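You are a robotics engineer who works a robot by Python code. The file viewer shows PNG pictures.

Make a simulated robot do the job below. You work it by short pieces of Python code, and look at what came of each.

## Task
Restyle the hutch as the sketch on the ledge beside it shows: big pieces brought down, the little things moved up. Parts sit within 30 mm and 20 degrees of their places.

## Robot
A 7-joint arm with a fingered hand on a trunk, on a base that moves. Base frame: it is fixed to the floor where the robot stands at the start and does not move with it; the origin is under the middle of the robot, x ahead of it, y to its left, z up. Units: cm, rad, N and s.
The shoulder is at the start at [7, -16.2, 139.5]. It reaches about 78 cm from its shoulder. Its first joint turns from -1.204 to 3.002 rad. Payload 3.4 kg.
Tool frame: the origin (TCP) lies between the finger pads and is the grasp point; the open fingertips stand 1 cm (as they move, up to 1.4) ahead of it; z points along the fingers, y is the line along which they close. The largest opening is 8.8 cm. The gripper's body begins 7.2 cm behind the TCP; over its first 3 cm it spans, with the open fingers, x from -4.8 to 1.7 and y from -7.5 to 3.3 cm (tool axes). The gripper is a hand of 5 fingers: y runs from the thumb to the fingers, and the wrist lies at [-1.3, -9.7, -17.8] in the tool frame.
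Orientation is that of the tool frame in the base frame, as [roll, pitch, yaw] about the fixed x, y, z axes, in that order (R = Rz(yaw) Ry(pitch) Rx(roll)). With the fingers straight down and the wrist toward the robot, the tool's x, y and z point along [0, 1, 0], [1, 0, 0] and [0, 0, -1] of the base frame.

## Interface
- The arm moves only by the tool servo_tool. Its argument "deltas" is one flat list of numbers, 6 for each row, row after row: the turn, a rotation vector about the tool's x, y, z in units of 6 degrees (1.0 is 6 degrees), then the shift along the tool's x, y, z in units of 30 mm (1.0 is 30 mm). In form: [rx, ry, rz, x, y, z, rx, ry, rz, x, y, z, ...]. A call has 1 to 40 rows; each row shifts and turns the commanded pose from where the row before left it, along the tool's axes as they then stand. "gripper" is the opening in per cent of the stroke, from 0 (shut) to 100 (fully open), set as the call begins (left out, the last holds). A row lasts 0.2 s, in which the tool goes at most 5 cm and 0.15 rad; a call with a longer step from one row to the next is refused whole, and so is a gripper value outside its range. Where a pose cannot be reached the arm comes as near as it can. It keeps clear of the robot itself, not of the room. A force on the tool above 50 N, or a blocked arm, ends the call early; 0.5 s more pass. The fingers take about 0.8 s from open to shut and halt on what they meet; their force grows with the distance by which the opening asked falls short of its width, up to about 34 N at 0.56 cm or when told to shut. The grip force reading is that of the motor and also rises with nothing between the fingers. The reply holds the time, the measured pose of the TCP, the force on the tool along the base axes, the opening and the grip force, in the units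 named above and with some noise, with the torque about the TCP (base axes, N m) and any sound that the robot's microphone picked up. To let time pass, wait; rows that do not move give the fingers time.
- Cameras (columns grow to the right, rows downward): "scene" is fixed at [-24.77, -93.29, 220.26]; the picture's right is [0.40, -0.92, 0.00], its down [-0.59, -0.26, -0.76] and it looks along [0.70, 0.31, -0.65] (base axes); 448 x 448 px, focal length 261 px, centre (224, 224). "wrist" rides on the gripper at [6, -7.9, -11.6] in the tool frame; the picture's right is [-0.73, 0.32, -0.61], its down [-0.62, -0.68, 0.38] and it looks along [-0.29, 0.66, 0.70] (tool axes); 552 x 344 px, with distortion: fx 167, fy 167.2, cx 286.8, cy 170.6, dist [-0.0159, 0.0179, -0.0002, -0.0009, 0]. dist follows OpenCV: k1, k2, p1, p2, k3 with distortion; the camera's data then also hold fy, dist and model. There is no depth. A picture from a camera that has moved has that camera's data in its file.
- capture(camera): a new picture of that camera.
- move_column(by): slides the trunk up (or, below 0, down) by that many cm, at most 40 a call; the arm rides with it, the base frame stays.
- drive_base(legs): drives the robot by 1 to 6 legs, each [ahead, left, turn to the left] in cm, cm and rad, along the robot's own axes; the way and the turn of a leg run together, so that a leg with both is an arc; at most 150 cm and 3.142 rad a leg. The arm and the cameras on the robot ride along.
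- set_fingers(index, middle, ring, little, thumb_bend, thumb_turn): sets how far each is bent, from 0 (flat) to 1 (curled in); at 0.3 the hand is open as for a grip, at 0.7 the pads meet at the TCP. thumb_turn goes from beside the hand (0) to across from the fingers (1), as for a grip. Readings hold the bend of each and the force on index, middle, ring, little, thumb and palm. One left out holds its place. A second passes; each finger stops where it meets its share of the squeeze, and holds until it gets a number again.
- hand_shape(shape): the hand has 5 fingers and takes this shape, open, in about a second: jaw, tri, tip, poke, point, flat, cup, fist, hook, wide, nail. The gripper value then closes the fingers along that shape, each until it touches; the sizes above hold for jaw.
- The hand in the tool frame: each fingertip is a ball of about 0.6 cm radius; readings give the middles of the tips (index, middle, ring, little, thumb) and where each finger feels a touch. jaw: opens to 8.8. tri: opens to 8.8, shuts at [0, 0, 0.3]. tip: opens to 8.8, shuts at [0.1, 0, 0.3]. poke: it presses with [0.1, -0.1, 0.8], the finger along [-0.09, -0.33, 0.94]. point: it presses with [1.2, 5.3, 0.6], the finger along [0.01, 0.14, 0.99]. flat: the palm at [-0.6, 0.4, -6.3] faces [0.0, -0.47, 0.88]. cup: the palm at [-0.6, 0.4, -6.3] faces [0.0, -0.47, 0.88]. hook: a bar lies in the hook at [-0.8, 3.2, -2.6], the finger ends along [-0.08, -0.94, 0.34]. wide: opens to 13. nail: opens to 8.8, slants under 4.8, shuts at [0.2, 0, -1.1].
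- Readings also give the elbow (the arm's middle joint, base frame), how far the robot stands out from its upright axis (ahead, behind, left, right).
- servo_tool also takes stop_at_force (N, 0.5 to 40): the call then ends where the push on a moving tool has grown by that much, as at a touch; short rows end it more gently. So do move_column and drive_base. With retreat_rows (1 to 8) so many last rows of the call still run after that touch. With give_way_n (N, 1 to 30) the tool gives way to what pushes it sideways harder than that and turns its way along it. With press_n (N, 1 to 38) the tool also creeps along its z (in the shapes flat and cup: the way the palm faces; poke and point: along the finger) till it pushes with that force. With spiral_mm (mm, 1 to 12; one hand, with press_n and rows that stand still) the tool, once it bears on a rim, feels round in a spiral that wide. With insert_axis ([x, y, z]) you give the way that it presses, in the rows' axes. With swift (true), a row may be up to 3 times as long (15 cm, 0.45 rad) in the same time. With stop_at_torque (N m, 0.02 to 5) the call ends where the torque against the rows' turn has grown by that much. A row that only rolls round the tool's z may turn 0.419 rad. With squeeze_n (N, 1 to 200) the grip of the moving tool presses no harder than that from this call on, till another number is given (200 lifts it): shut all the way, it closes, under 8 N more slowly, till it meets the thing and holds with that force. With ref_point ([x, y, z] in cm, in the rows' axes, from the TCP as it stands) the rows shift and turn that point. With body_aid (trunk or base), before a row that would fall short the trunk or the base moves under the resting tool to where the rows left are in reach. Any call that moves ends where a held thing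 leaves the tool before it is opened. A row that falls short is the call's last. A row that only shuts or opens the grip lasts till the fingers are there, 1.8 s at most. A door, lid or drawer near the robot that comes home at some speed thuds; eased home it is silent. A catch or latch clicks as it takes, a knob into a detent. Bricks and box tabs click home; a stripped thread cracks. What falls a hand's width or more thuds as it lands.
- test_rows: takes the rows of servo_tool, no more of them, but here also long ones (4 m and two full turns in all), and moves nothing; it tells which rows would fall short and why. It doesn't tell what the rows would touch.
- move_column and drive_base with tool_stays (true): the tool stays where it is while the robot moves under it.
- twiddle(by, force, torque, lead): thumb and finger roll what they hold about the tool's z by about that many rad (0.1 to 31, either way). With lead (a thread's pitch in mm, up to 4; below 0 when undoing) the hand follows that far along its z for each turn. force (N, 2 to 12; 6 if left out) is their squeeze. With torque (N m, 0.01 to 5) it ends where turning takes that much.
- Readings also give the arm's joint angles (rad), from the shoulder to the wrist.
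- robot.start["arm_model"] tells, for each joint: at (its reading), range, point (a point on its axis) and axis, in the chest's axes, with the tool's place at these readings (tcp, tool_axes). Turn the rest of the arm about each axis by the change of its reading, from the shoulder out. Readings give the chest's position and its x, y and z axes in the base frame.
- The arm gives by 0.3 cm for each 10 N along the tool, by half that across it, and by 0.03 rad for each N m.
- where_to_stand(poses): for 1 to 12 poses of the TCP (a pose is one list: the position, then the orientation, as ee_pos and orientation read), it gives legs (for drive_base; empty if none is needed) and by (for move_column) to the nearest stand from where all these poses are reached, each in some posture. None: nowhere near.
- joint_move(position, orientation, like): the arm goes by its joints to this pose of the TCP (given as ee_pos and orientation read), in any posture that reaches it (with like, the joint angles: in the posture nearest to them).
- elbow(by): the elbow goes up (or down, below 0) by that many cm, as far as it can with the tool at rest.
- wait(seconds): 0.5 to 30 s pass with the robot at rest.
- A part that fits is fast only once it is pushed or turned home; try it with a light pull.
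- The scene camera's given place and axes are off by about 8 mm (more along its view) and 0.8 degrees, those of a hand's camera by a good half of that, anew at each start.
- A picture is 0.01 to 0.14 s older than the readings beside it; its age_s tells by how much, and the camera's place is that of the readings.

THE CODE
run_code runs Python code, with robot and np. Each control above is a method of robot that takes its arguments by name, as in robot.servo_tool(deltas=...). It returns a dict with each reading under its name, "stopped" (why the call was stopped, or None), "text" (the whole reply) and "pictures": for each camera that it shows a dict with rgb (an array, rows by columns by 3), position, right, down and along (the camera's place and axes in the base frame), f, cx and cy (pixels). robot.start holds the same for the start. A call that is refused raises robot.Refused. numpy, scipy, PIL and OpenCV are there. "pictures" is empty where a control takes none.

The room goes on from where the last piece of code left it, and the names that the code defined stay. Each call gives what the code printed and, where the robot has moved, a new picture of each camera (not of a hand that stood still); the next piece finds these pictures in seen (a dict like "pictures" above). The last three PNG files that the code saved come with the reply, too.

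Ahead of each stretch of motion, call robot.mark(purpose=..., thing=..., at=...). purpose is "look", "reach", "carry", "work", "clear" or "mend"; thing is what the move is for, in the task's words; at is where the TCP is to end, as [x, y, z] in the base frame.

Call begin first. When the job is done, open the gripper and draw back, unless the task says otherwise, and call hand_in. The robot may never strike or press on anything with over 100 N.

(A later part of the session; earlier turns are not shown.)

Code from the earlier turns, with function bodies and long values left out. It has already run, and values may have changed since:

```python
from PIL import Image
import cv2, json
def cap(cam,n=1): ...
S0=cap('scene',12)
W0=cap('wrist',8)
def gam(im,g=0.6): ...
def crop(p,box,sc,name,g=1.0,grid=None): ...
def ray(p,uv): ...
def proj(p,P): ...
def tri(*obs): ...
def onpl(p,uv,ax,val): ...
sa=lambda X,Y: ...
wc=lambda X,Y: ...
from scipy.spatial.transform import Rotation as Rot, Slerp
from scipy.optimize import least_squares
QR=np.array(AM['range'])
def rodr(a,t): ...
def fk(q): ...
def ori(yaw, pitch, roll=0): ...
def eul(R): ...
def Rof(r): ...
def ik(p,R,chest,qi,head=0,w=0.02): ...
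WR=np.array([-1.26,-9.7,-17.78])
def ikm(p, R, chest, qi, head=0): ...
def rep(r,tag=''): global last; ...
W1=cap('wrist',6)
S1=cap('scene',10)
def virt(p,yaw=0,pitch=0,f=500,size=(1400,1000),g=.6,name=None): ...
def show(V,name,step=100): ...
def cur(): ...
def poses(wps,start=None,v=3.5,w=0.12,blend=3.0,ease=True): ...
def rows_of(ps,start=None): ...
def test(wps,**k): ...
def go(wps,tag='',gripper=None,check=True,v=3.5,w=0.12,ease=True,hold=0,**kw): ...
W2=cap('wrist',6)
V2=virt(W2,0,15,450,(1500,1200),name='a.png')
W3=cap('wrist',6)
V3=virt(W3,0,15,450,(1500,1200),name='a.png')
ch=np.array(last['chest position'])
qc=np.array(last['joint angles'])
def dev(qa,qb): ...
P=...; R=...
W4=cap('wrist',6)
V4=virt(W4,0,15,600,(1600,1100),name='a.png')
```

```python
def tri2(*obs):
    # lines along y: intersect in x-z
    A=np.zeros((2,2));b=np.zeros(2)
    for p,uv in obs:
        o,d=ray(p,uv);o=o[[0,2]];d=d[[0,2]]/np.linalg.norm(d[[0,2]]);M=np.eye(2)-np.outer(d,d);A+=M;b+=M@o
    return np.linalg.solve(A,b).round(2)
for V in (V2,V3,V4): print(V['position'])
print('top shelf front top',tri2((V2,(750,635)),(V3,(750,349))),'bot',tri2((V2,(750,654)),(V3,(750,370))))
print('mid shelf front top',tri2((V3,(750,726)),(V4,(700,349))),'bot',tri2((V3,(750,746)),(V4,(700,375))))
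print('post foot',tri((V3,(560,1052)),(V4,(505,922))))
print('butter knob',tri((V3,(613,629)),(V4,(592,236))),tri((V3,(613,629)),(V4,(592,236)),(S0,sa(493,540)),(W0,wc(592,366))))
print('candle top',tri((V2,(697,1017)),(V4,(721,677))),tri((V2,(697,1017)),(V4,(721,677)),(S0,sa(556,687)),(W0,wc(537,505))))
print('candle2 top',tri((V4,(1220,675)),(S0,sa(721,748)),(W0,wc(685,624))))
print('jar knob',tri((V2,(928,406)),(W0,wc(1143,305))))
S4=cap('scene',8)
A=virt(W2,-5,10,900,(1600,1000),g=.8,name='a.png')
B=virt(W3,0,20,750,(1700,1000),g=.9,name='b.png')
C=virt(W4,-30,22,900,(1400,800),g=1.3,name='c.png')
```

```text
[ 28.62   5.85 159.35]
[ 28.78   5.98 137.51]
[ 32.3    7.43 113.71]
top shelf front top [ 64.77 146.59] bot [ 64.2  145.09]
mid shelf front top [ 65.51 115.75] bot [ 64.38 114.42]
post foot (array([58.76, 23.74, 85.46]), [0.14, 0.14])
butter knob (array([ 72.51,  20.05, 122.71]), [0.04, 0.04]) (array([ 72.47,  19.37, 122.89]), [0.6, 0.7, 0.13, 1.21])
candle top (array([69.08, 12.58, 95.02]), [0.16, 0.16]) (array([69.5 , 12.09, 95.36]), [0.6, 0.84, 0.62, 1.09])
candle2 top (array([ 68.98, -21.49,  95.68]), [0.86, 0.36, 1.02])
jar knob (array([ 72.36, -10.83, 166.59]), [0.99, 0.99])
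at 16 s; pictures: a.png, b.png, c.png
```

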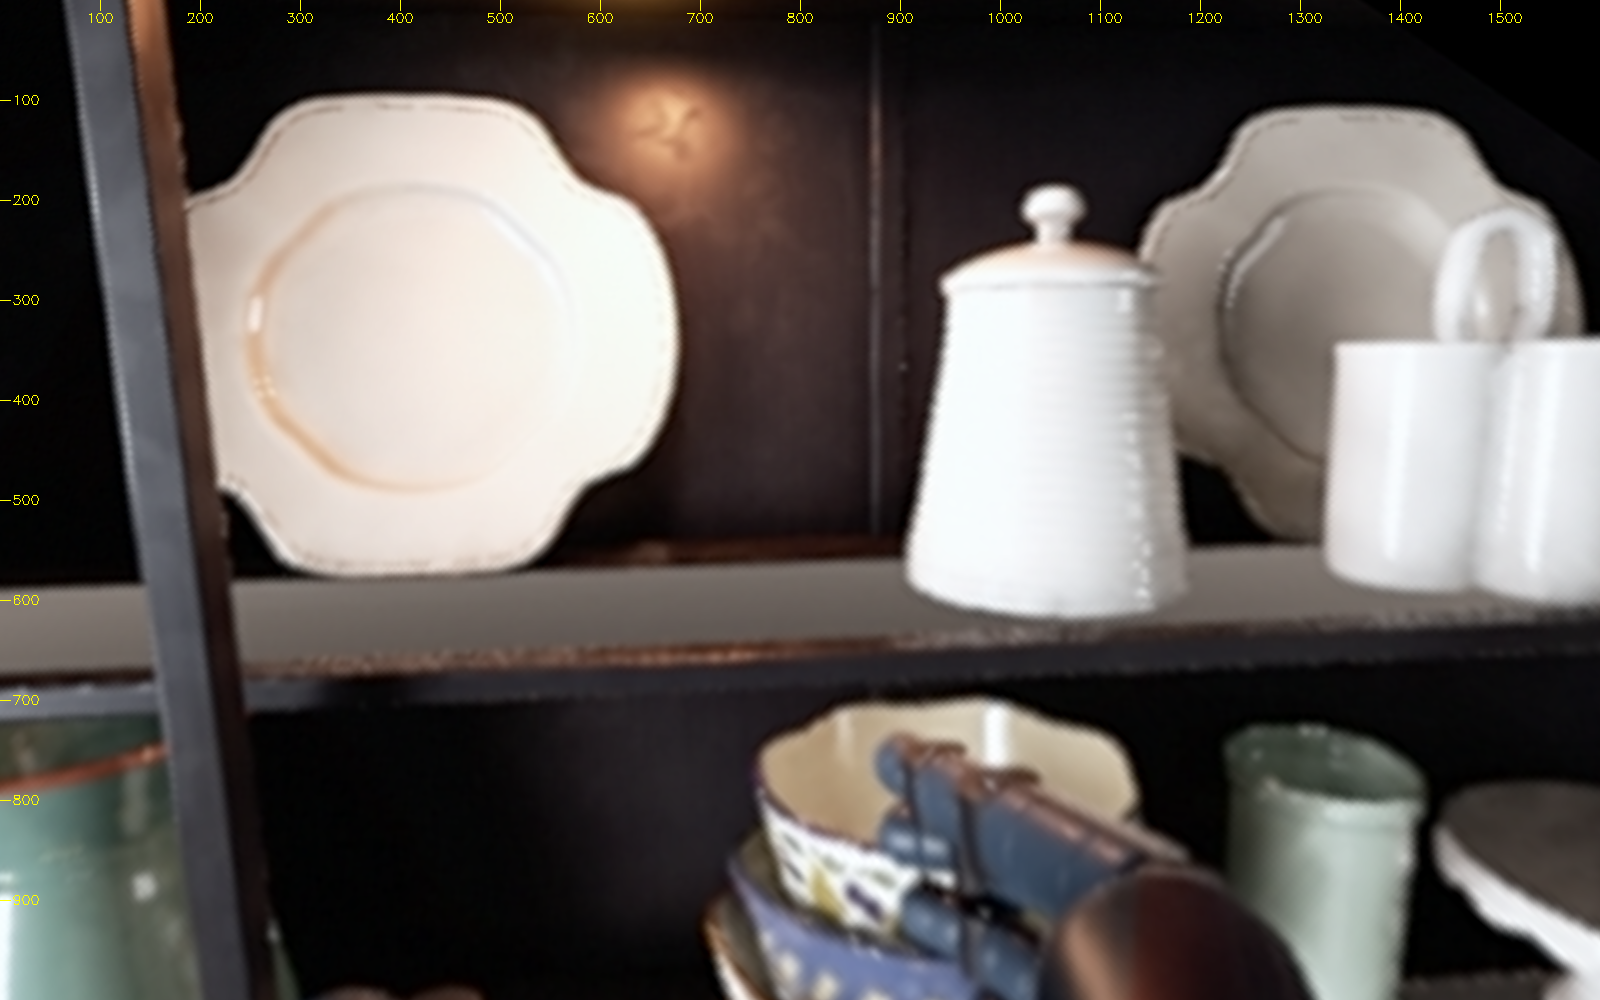

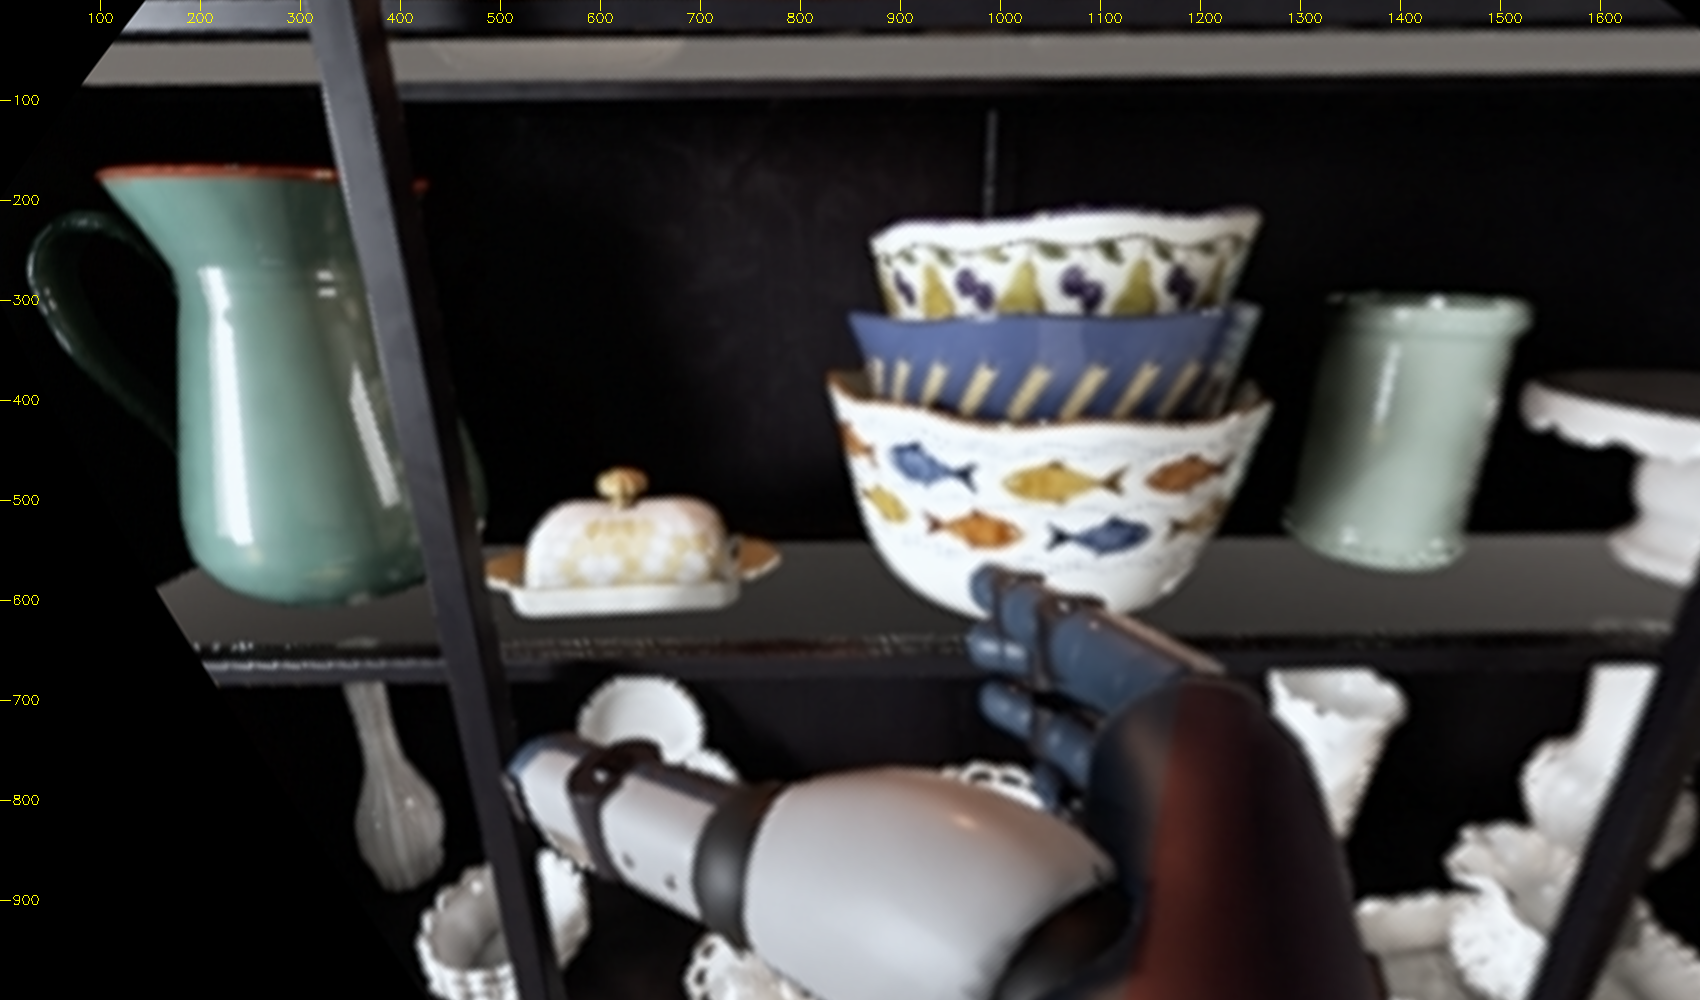

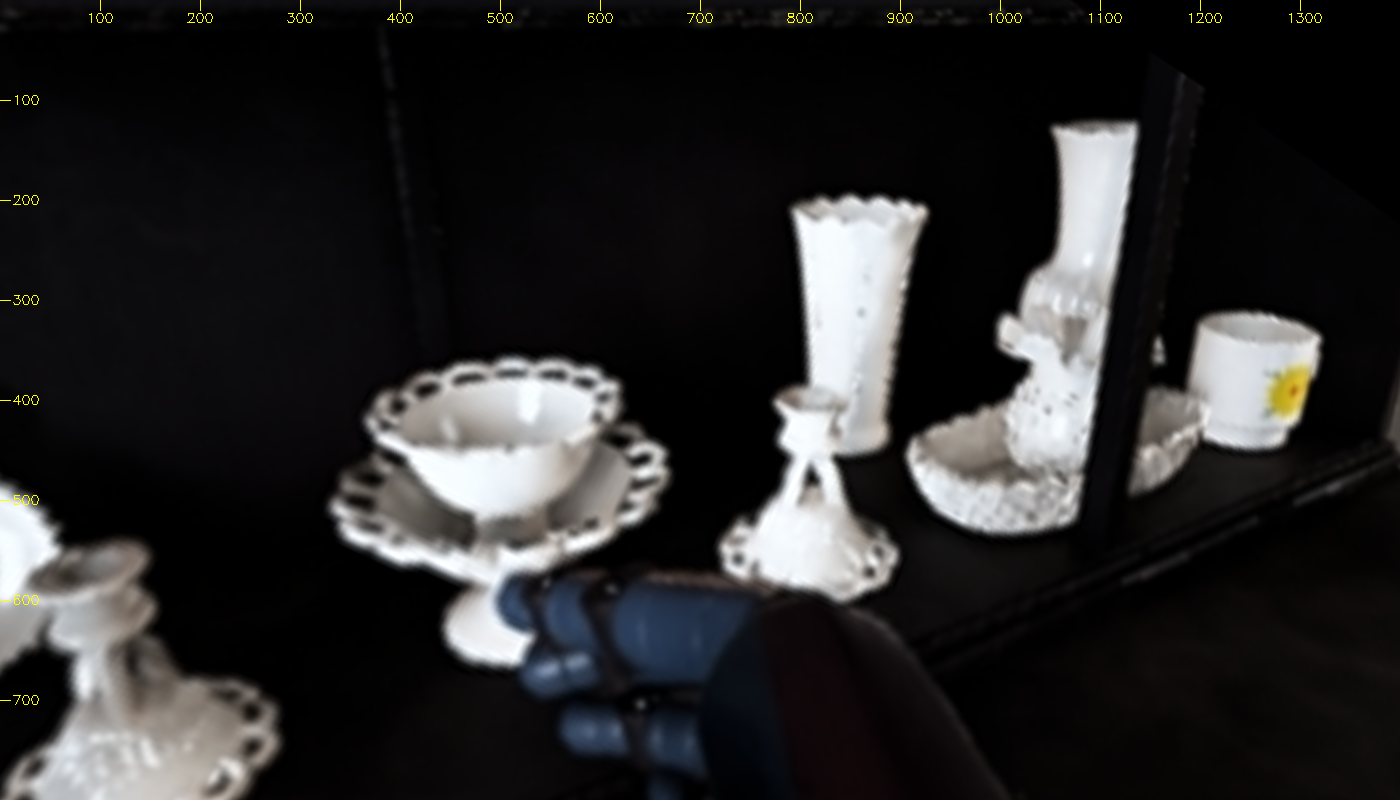

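```python
def patch(p,P,half=4.0,size=260,g=.8):
    # upright close view centred on point P, +-half cm
    d=np.array(P,float)-p['position'];D=np.linalg.norm(d)
    yaw=np.degrees(np.arctan2(d[1],d[0]));pit=np.degrees(-np.arcsin(d[2]/D))
    return virt(p,yaw,pit,size/2*D/half,(size,size),g)
def sheet(items,views,name,half=5.0,size=200,g=.8):
    PT={};rows=[]
    for n,P in items.items():
        row=[]
        for vn,p in views.items():
            V=patch(p,P,half,size,g);PT[n,vn]=V;o=V['rgb'].copy()
            for k in range(0,size,20):
                cv2.line(o,(k,0),(k,4),(0,255,0),1);cv2.line(o,(0,k),(4,k),(0,255,0),1)
            cv2.drawMarker(o,(size//2,size//2),(255,0,0),cv2.MARKER_CROSS,10,1)
            cv2.putText(o,n+' '+vn,(6,size-6),0,.4,(0,255,255),1);row.append(o)
        rows.append(np.hstack(row))
    Image.fromarray(np.vstack(rows)).save(name);return PT
views=dict(S=S1,W0=W0,W1=W1,W2=W2,W3=W3,W4=W4)
print('yellow',tri((V2,(1330,1120)),(V3,(1397,972)),(C,(1290,392)),(S1,(1088/6+49.5,1072/6+109.5))))
items=dict(but=(72.5,19.4,122.9),c1=(69.5,12.1,95.4),c2=(69,-21.5,95.7),red=(61.5,43,91),yel=(62,-59,91),jar=(72.4,-10.8,166.6))
PT=sheet(items,views,'a.png')
items2=dict(pL=(58,22.5,86.5),pR=(58,-37.5,86.5),cL=(41,56,85),cR=(41,-70,85),kL=(39,24.5,56.5),sL=(58,52,86))
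PT.update(sheet(items2,views,'b.png',g=.45))
# fingertips in the wrist picture
o=crop(W4,(230,140,380,320),6,None,.7);p,R=cur()
for t in last['fingertips']:
    uv=proj(W4,p+R@np.array(t))[0];dist=np.linalg.norm(p+R@np.array(t)-W4['position'])
    cv2.circle(o,(int((uv[0]-230+.5)*6),int((uv[1]-140+.5)*6)),int(0.6/dist*167*6*1.1),(255,0,0),1)
Image.fromarray(o).save('c.png')
```

```text
yellow (array([ 62.88, -59.13,  90.01]), [0.6, 0.33, 0.24, 0.57])
at 16 s; pictures: a.png, b.png, c.png
```

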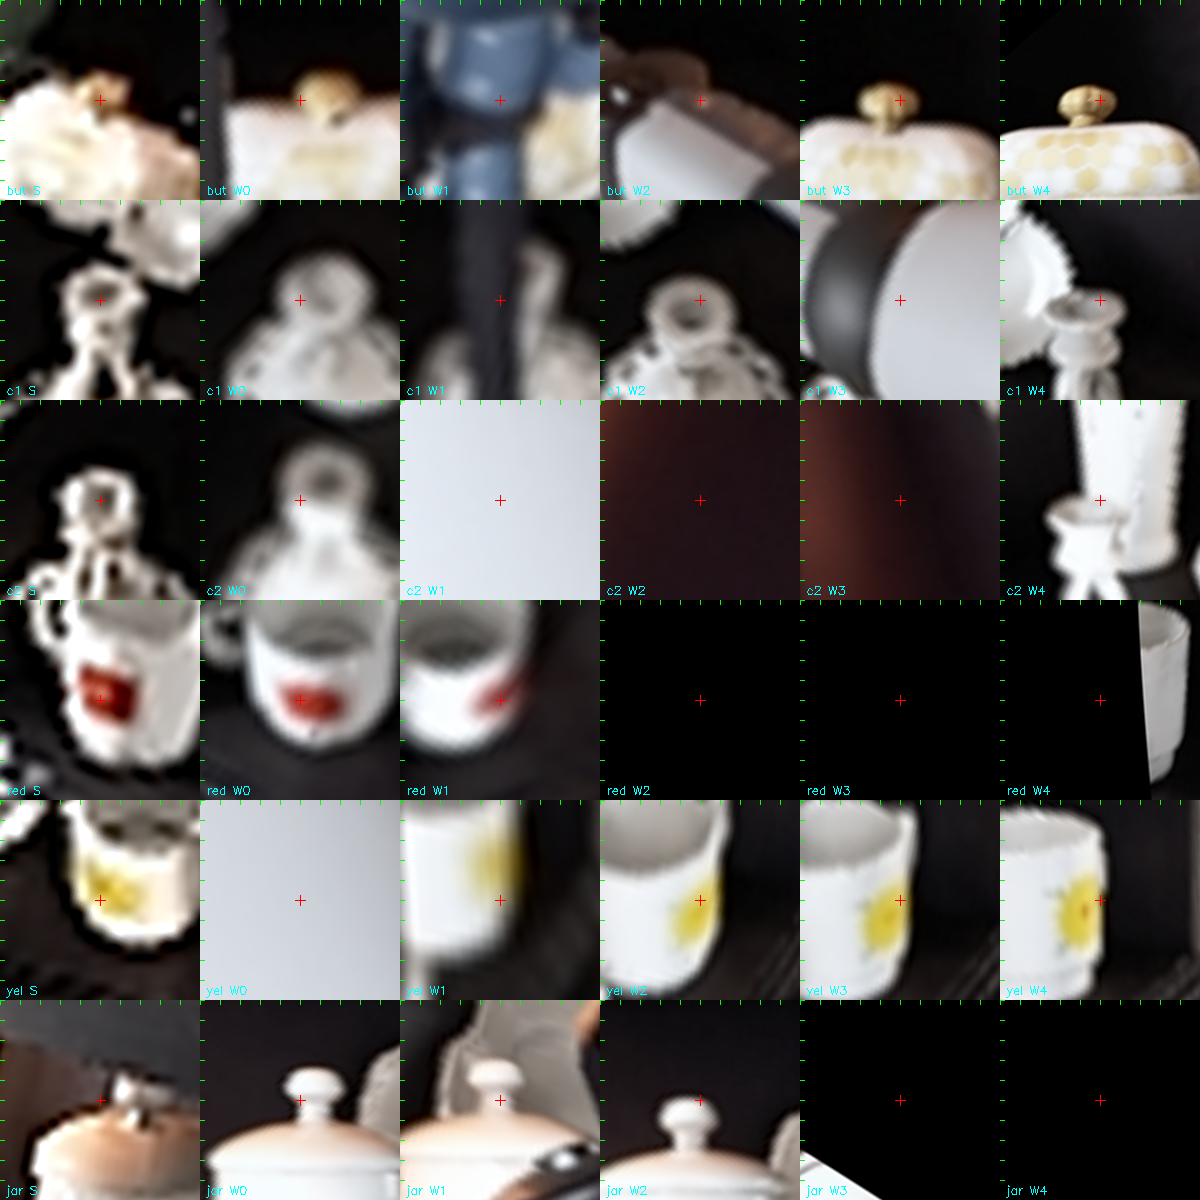

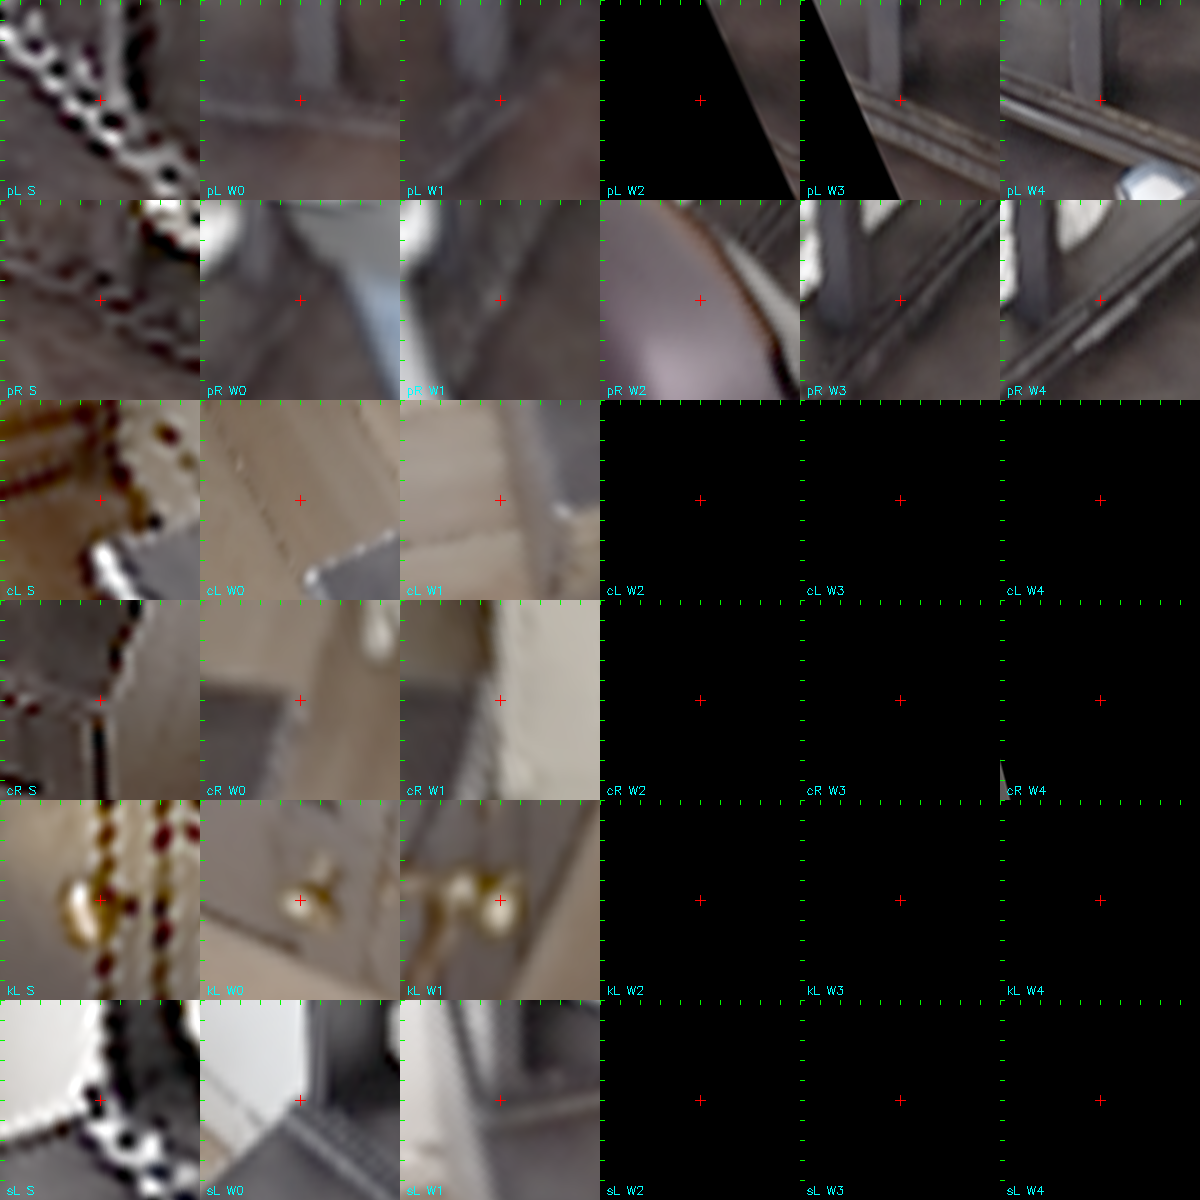

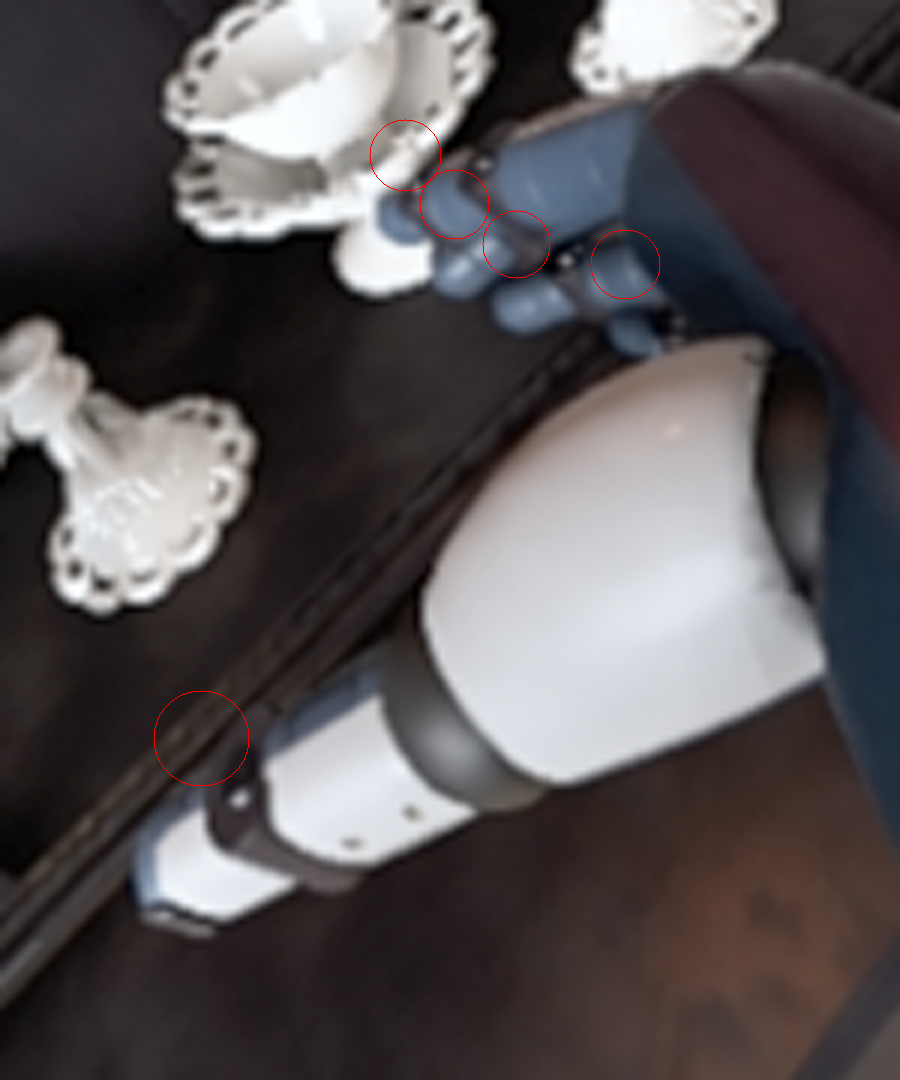

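```python
def raw(V,p,uv):
    o,d=ray(V,uv);return proj(p,o+d*50)[0]
OBS=[]
picks={'but':dict(S=(101,95),W0=(128,96),W3=(89,102),W4=(87,101)),
'c1':dict(S=(102,93),W0=(126,91),W2=(91,109),W4=(87,109)),
'c2':dict(S=(99,96),W0=(126,80),W4=(86,115)),
'red':dict(S=(108,95),W0=(112,103),W1=(103,98)),
'yel':dict(S=(109,92),W1=(94,66),W2=(95,113),W3=(86,118),W4=(84,112)),
'jar':dict(S=(137,88),W0=(115,84),W1=(95,76),W2=(88,114)),
'pL':dict(W0=(119,90),W3=(88,92),W4=(85,92)),
'cL':dict(S=(95,148),W0=(110,177),W1=(162,112)),
'cR':dict(S=(100,110),W0=(92,92),W1=(80,82)),
'kL':dict(S=(85,115),W0=(99,103),W1=(98,112))}
for n,d in picks.items():
    for vn,uv in d.items(): OBS.append((n,vn,raw(PT[n,vn],views[vn],uv)))
init={**items,**items2}
def corr(p,c):
    B=np.stack([p['right'],p['down'],p['along']],1);q=dict(p)
    q['position']=p['position']+B@c[:3];B2=B@Rot.from_rotvec(np.radians(c[3:6])).as_matrix()
    q['right'],q['down'],q['along']=B2.T;return q
p4,R4=cur();TIPS=np.array(last['fingertips']);tipuv=np.array([(408,212),(462,268),(522,305),(638,330),(185,870)])/6+[229.5,139.5]
def BA(wt=0.,verbose=True):
    names=sorted({o[0] for o in OBS})
    def f(x):
        cw,cs=x[:6],x[6:12];P=dict(zip(names,x[12:].reshape(-1,3)))
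        vs={k:corr(v,cs if k=='S' else cw) for k,v in views.items()}
        r=[(proj(vs[vn],P[n])[0]-uv)/0.5 for n,vn,uv in OBS]
        t=(proj(vs['W4'],p4+TIPS@R4.T)-tipuv).ravel()*wt
        return np.r_[np.concatenate(r),t,cw/[.7,.7,.7,.7,.7,.7],cs/[1,1,1.5,1,1,1]]
    s=least_squares(f,np.r_[np.zeros(12),np.concatenate([init[n] for n in names])],loss='soft_l1',f_scale=2)
    x=s.x;P=dict(zip(names,x[12:].reshape(-1,3)))
    print('wrist',x[:6],'scene',x[6:12],'rms px',np.sqrt(np.mean(s.fun[:2*len(OBS)]**2))*.5)
    print('tip res',(proj(corr(W4,x[:6]),p4+TIPS@R4.T)-tipuv).ravel())
    if verbose: print({k:v.round(1).tolist() for k,v in P.items()})
    return x[:6],x[6:12],P
BA(0);CW,CS,PP=BA(0.4)
```

```text
wrist [-0.11 -1.22  0.13  0.05 -0.52  0.49] scene [ 0.2  -0.18  0.73  0.17 -0.13 -0.05] rms px 0.24950395430870267
tip res [ 2.26  1.84  1.58  0.46  1.97  0.89  1.14  0.36  6.48 -3.15]
{'but': [72.6, 19.2, 124.1], 'c1': [70.2, 12.3, 96.1], 'c2': [69.6, -21.1, 96.1], 'cL': [40.8, 54.7, 83.5], 'cR': [42.3, -69.5, 83.6], 'jar': [74.5, -11.6, 167.2], 'kL': [39.8, 26.6, 53.9], 'pL': [59.1, 23.2, 87.4], 'red': [62.9, 44.3, 90.4], 'yel': [63.3, -58.7, 91.0]}
wrist [ 0.15 -1.22  0.45  0.04 -0.63  0.44] scene [ 0.59 -0.24  0.88  0.13 -0.16 -0.06] rms px 0.25500790675521007
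tip res [ 0.38  1.86 -0.11  0.62  0.48  1.18 -0.08  0.75  2.35 -0.25]
{'but': [72.8, 19.1, 123.9], 'c1': [70.5, 12.1, 95.8], 'c2': [69.8, -21.3, 95.8], 'cL': [41.0, 54.5, 83.4], 'cR': [42.6, -69.7, 83.3], 'jar': [74.9, -11.8, 167.0], 'kL': [39.9, 26.5, 53.7], 'pL': [59.4, 23.0, 87.0], 'red': [63.0, 44.2, 90.3], 'yel': [63.6, -58.9, 90.7]}
at 16 s; pictures: none, as the robot has not moved
```

```python
RAW=dict(views)
def fix(p): return corr(p,CW if 'dist' in p else CS)
def snap(cam='wrist',n=5,key=None):
    p=cap(cam,n)
    if key: RAW[key]=p
    return fix(p)
cv={k:fix(v) for k,v in RAW.items()}
def conv(V,k,uv): return (cv[k],raw(V,RAW[k],uv))
a2=lambda *uv:conv(V2,'W2',uv);a3=lambda *uv:conv(V3,'W3',uv);a4=lambda *uv:conv(V4,'W4',uv)
print('top shelf front top',tri2(a2(750,635),a3(750,349)),'bot',tri2(a2(750,654),a3(750,370)))
print('top glass back',tri2(a2(750,592),a3(750,397)))
print('mid shelf front top',tri2(a3(750,726),a4(700,349)),'bot',tri2(a3(750,746),a4(700,375)))
print('header',onpl(*a2(700,220),0,59.3),onpl(*a2(700,238),2,175.5))
print('mid glass back',onpl(*a3(750,664),2,116.8),'bottom back',onpl(*a4(800,690),2,86.5))
print('post L edges',onpl(*a4(490,922),0,59.3),onpl(*a4(520,922),0,61),onpl(*a4(385,315),0,59.3),onpl(*a4(420,315),0,59.3),onpl(*a2(425,275),0,59.3),onpl(*a2(453,275),0,59.3))
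print('post R',onpl(*a2(1332,440),0,61),onpl(*a2(1355,460),0,59.3),onpl(*a2(1385,475),0,59.3))
print('seam',tri(a2(835,400),a3(843,200)),onpl(*a4(932,500),0,88),onpl(*a2(835,400),0,88))
def seg(o,V,a,b,col=(0,255,0),n=12):
    P=np.linspace(np.array(a,float),np.array(b,float),n);ok=(P-V['position'])@V['along']>3
    if ok.sum()>1: cv2.polylines(o,[np.clip(proj(V,P[ok]),-5000,5000).round().astype(np.int32)],False,col,1,cv2.LINE_AA)
HU=dict(xf=59.4,xs=65.0,xb=88,zb=86.8,zm=116.8,zt=147.2,zh=175.5,yl=53,yr=-67.5,pl=23.0,pr=-36.6,zc=83.4,xc=41.5)
def hutch(o,V):
    h=HU
    for z in (h['zm'],h['zt']):
        seg(o,V,(h['xs'],h['yl'],z),(h['xs'],h['yr'],z));seg(o,V,(h['xs'],h['yl'],z-1.8),(h['xs'],h['yr'],z-1.8),(0,120,0));seg(o,V,(h['xb'],h['yl'],z),(h['xb'],h['yr'],z),(0,200,255))
        for y in (h['yl'],h['yr']): seg(o,V,(h['xs'],y,z),(h['xb'],y,z))
    for z in (h['zb'],h['zh']): seg(o,V,(h['xf'],h['yl'],z),(h['xf'],h['yr'],z))
    seg(o,V,(h['xb'],h['yl'],h['zb']),(h['xb'],h['yr'],h['zb']),(0,200,255))
    seg(o,V,(h['xc'],h['yl'],h['zc']),(h['xc'],h['yr'],h['zc']))
    for y in (h['yl'],h['yr'],h['pl']+.8,h['pl']-.8,h['pr']+.8,h['pr']-.8): seg(o,V,(h['xf'],y,h['zb']),(h['xf'],y,h['zh']),(255,255,0))
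    for y in (h['yl'],h['yr']): seg(o,V,(h['xb'],y,h['zb']),(h['xb'],y,h['zh']),(0,200,255));seg(o,V,(h['xf'],y,h['zb']),(h['xb'],y,h['zb']))
def ov(p,yaw,pitch,f,size,name,g=.5,extra=None,hu=True):
    V=virt(p,yaw,pitch,f,size,g);o=V['rgb'].copy()
    if hu: hutch(o,V)
    if extra: extra(o,V)
    show(dict(V,rgb=o),name);return V
ov(cv['S'],40,33,1300,(1400,1300),'a.png',.4)
ov(cv['W3'],-15,20,520,(1500,1100),'b.png',.4)
ov(cv['W0'],0,40,520,(1500,1100),'c.png',.4);
```

```text
top shelf front top [ 65.35 147.51] bot [ 64.81 146.  ]
top glass back [ 82.24 147.23]
mid shelf front top [ 66.2  116.69] bot [ 65.09 115.34]
header [ 59.3    7.63 174.46] [ 63.52   8.06 175.5 ]
mid glass back [ 80.53   5.3  116.8 ] bottom back [86.08  6.89 86.5 ]
post L edges [59.3  23.58 86.82] [61.   22.95 85.04] [ 59.3   23.65 117.64] [ 59.3   22.21 117.63] [ 59.3   23.81 171.89] [ 59.3   22.17 171.88]
post R [ 61.   -33.88 162.42] [ 59.3  -33.66 161.06] [ 59.3  -35.87 160.12]
seam (array([ 92.59,  -6.11, 170.44]), [0.03, 0.03]) [ 88.    -5.5  104.76] [ 88.    -5.35 169.68]
at 16 s; pictures: a.png, b.png, c.png
```

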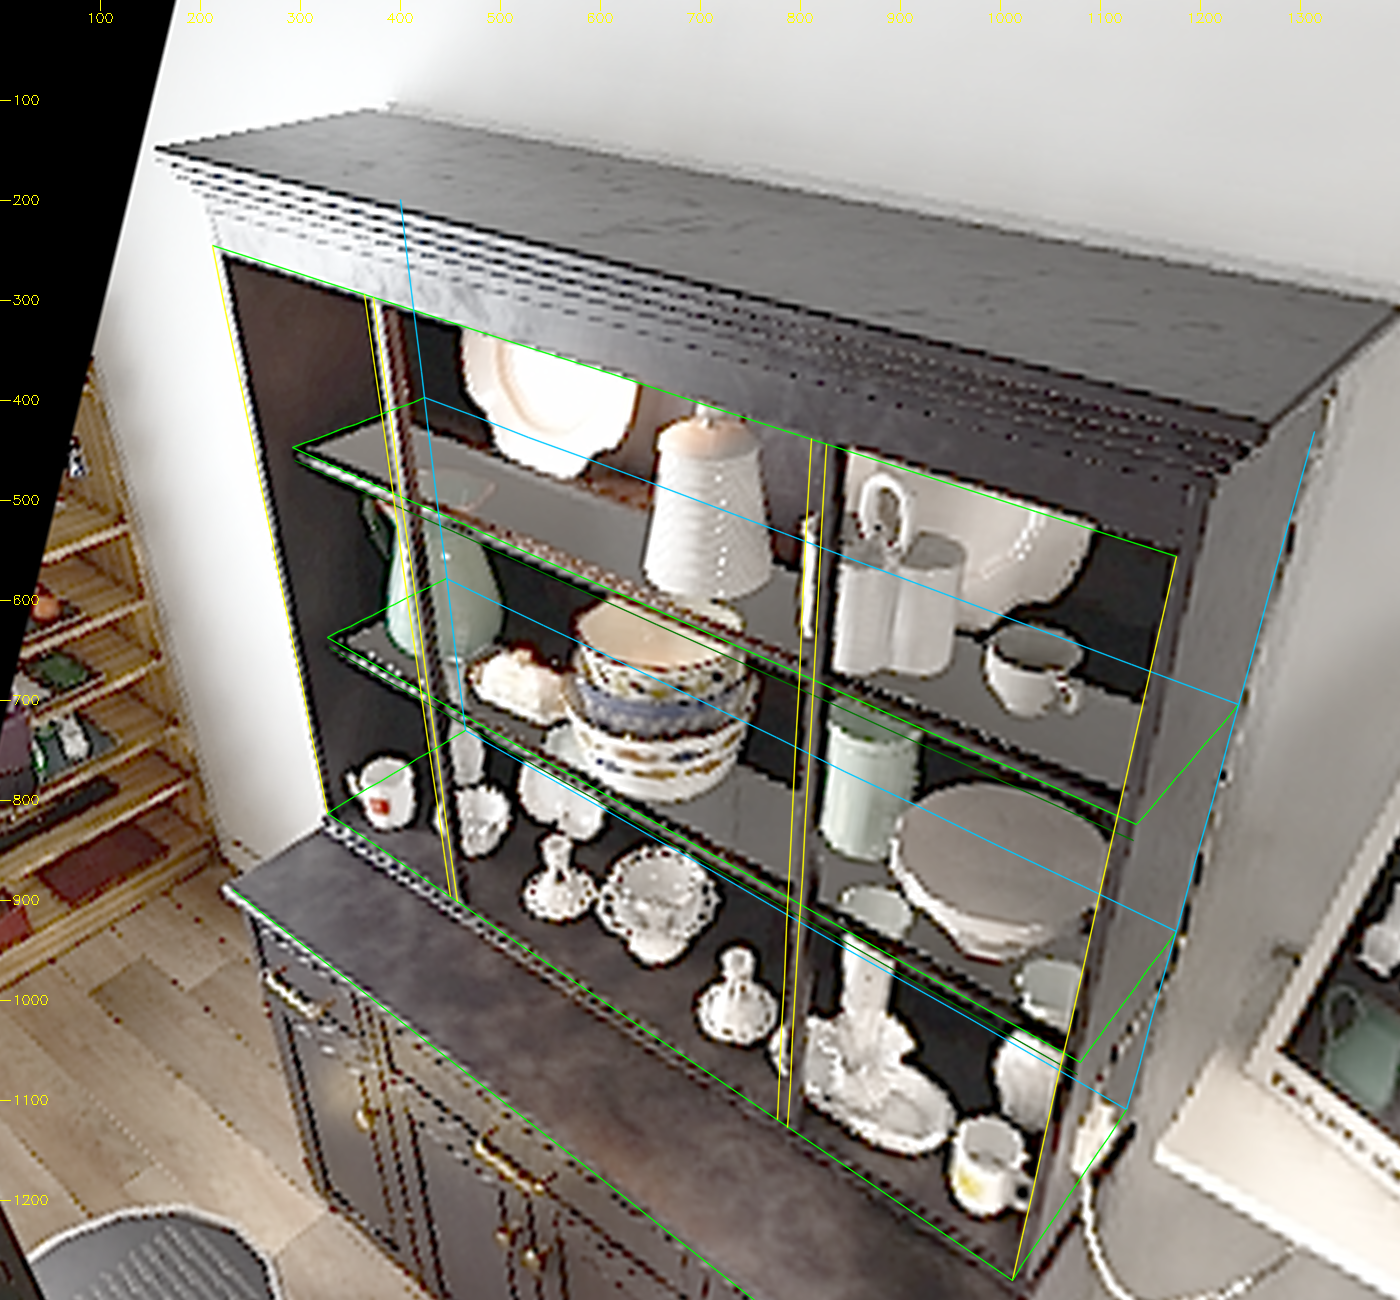

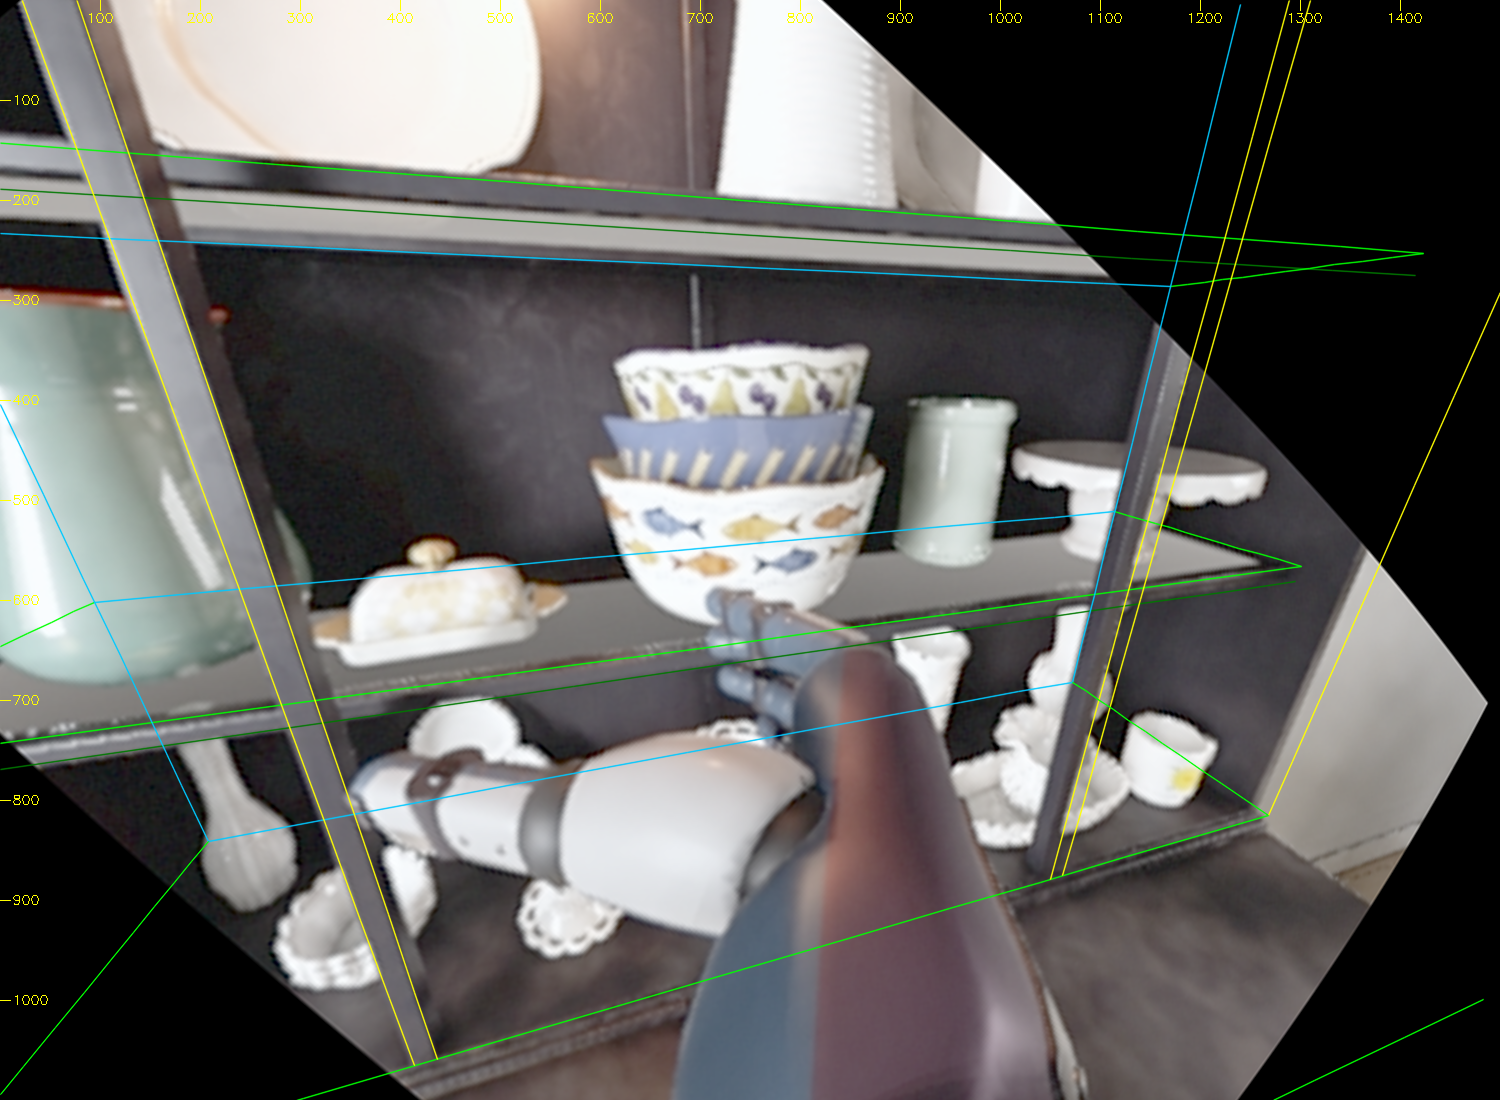

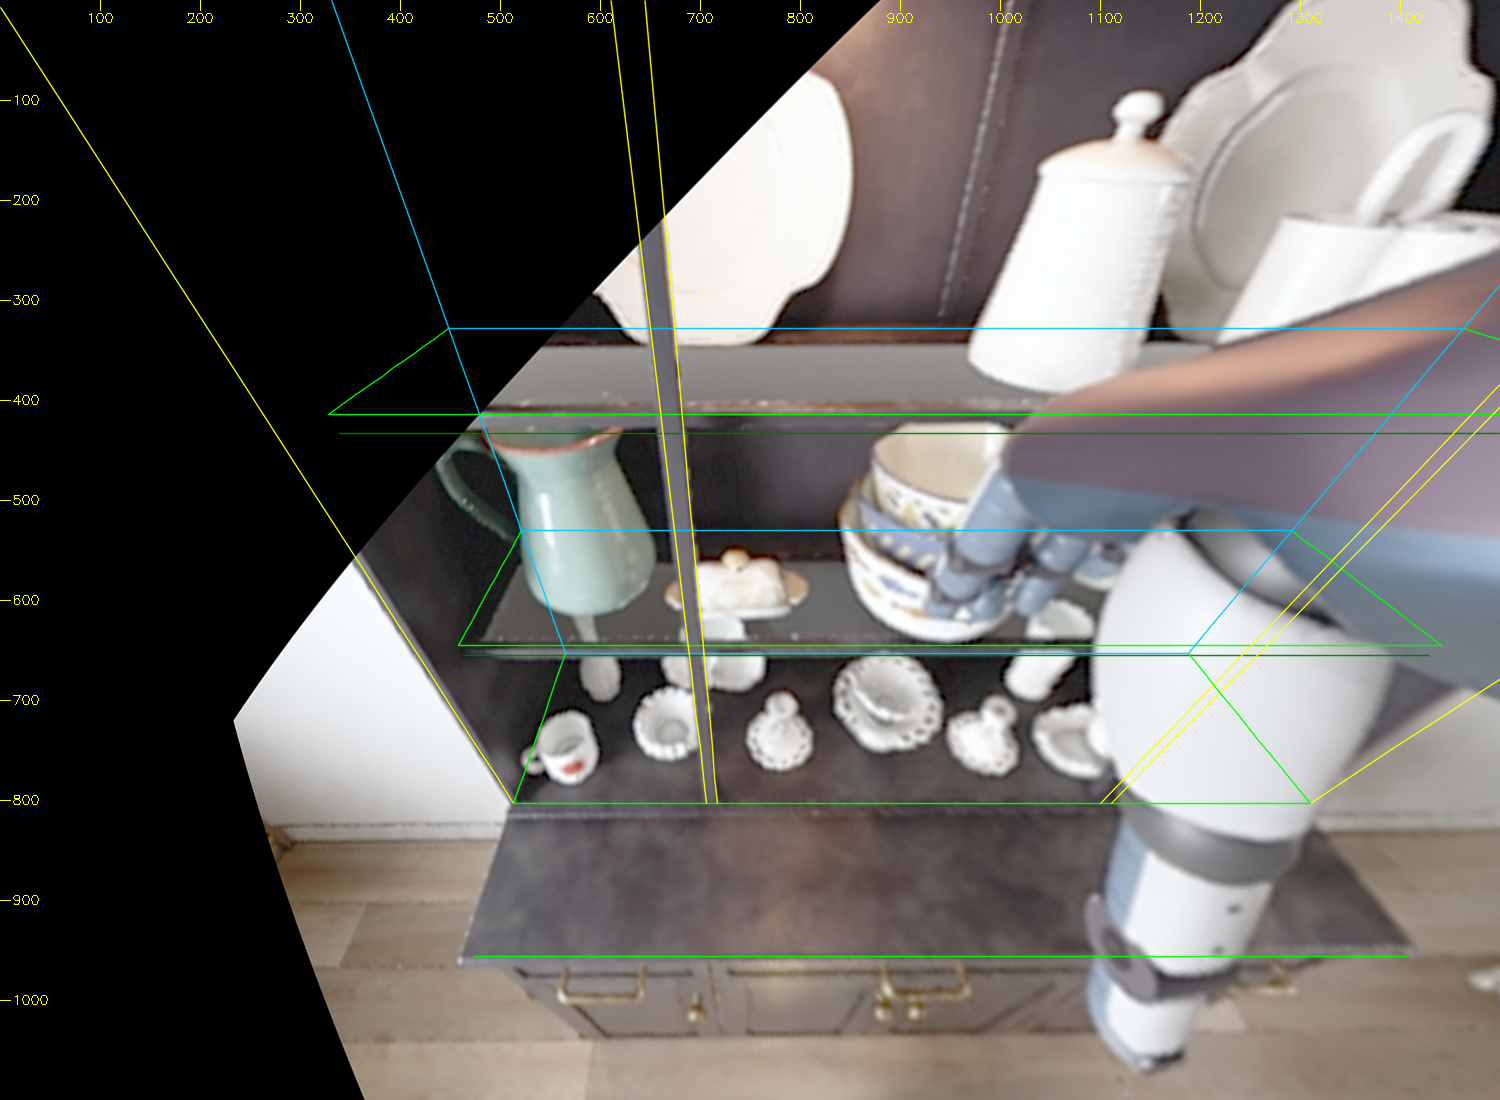

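```python
def chain(pts,r0,r1=None,step=.8):
    pts=np.array(pts,float);L=np.r_[0,np.cumsum(np.linalg.norm(np.diff(pts,axis=0),axis=1))];s=np.linspace(0,L[-1],max(2,int(L[-1]/step)+1))
    return np.c_[np.stack([np.interp(s,L,pts[:,k]) for k in range(3)],1),np.interp(s,[0,L[-1]],[r0,r0 if r1 is None else r1])]
FA=np.array([0,.602,.798])
def handmodel(gap=8.8):
    h=gap/2+.6;S={}
    F=[]
    for x0,x1,zt in [(0.9,.5,.2),(-.8,-.9,.3),(-2.4,-2.3,0),(-3.9,-3.6,-1.5)]:
        t=np.clip((h-.6)/4.4,0,1.6);zt2=zt-max(0,t-1)*2.2
        F.append(chain([(x0,2.4,-6.2),(x0*.7+x1*.3,2.7+2.3*t,-2.6-.5*t+min(0,zt)*.3),(x1,1.7+3.6*t,zt2-1.2),(x1,h,zt2)],.9,.62))
    S['fing']=np.vstack(F)
    t=(h-.6)/4.4
    S['thumb']=np.vstack([chain([(0,-2.2,-7.6),(0,-2.2-1.5*t,-4.4)],1.7,1.2),chain([(0,-2.2-1.5*t,-4.4),(0,-1.3-3.4*t,-1.6),(0,-h,.1)],1.0,.65)])
    S['palm']=np.vstack([chain([(x,2.0,-7.0),(x,-1.2,-8.8),(x,-4.8,-10.6)],1.4,2.0) for x in (.2,-1.5,-3.2)])
    S['wrist']=chain([WR+FA*8,WR+FA*4,WR],3.4,4.2)
    S['cam']=np.vstack([chain([(6.4,-8.6,-12.6),(6.2,-8.2,-12)],2.2),chain([(6.4,-8.6,-12.6),(1,-7,-13.5)],1.)])
    return S
def drawhand(o,V,p,R,gap=8.8,col=(255,0,0),keys=None):
    for k,s in handmodel(gap).items():
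        if keys and k not in keys: continue
        P=p+s[:,:3]@R.T;uv=proj(V,P);dd=(P-V['position'])@V['along']
        m=np.zeros(o.shape[:2],np.uint8)
        for (u,v),d,r in zip(uv,dd,s[:,3]):
            if d>2: cv2.circle(m,(int(u),int(v)),int(r/d*V['f']),255,-1)
        cv2.drawContours(o,cv2.findContours(m,cv2.RETR_EXTERNAL,cv2.CHAIN_APPROX_NONE)[0],-1,col,1)
p,R=cur()
def ex(o,V): drawhand(o,V,p,R)
d=p-cv['S']['position']
ov(fix(S4),63,45,3000,(1300,1000),'a.png',.35,ex,hu=False)
ov(cv['W4'],-5,50,450,(1300,1000),'b.png',.6,lambda o,V:drawhand(o,V,p,R,keys=['fing','thumb','palm']),hu=False);
p0,R0=np.array(robot.start['ee_pos']),Rof(robot.start)
ov(cv['S'],62,23,2500,(1100,900),'c.png',.35,lambda o,V:drawhand(o,V,p0,R0),hu=False);
```

```text
at 16 s; pictures: a.png, b.png, c.png
```

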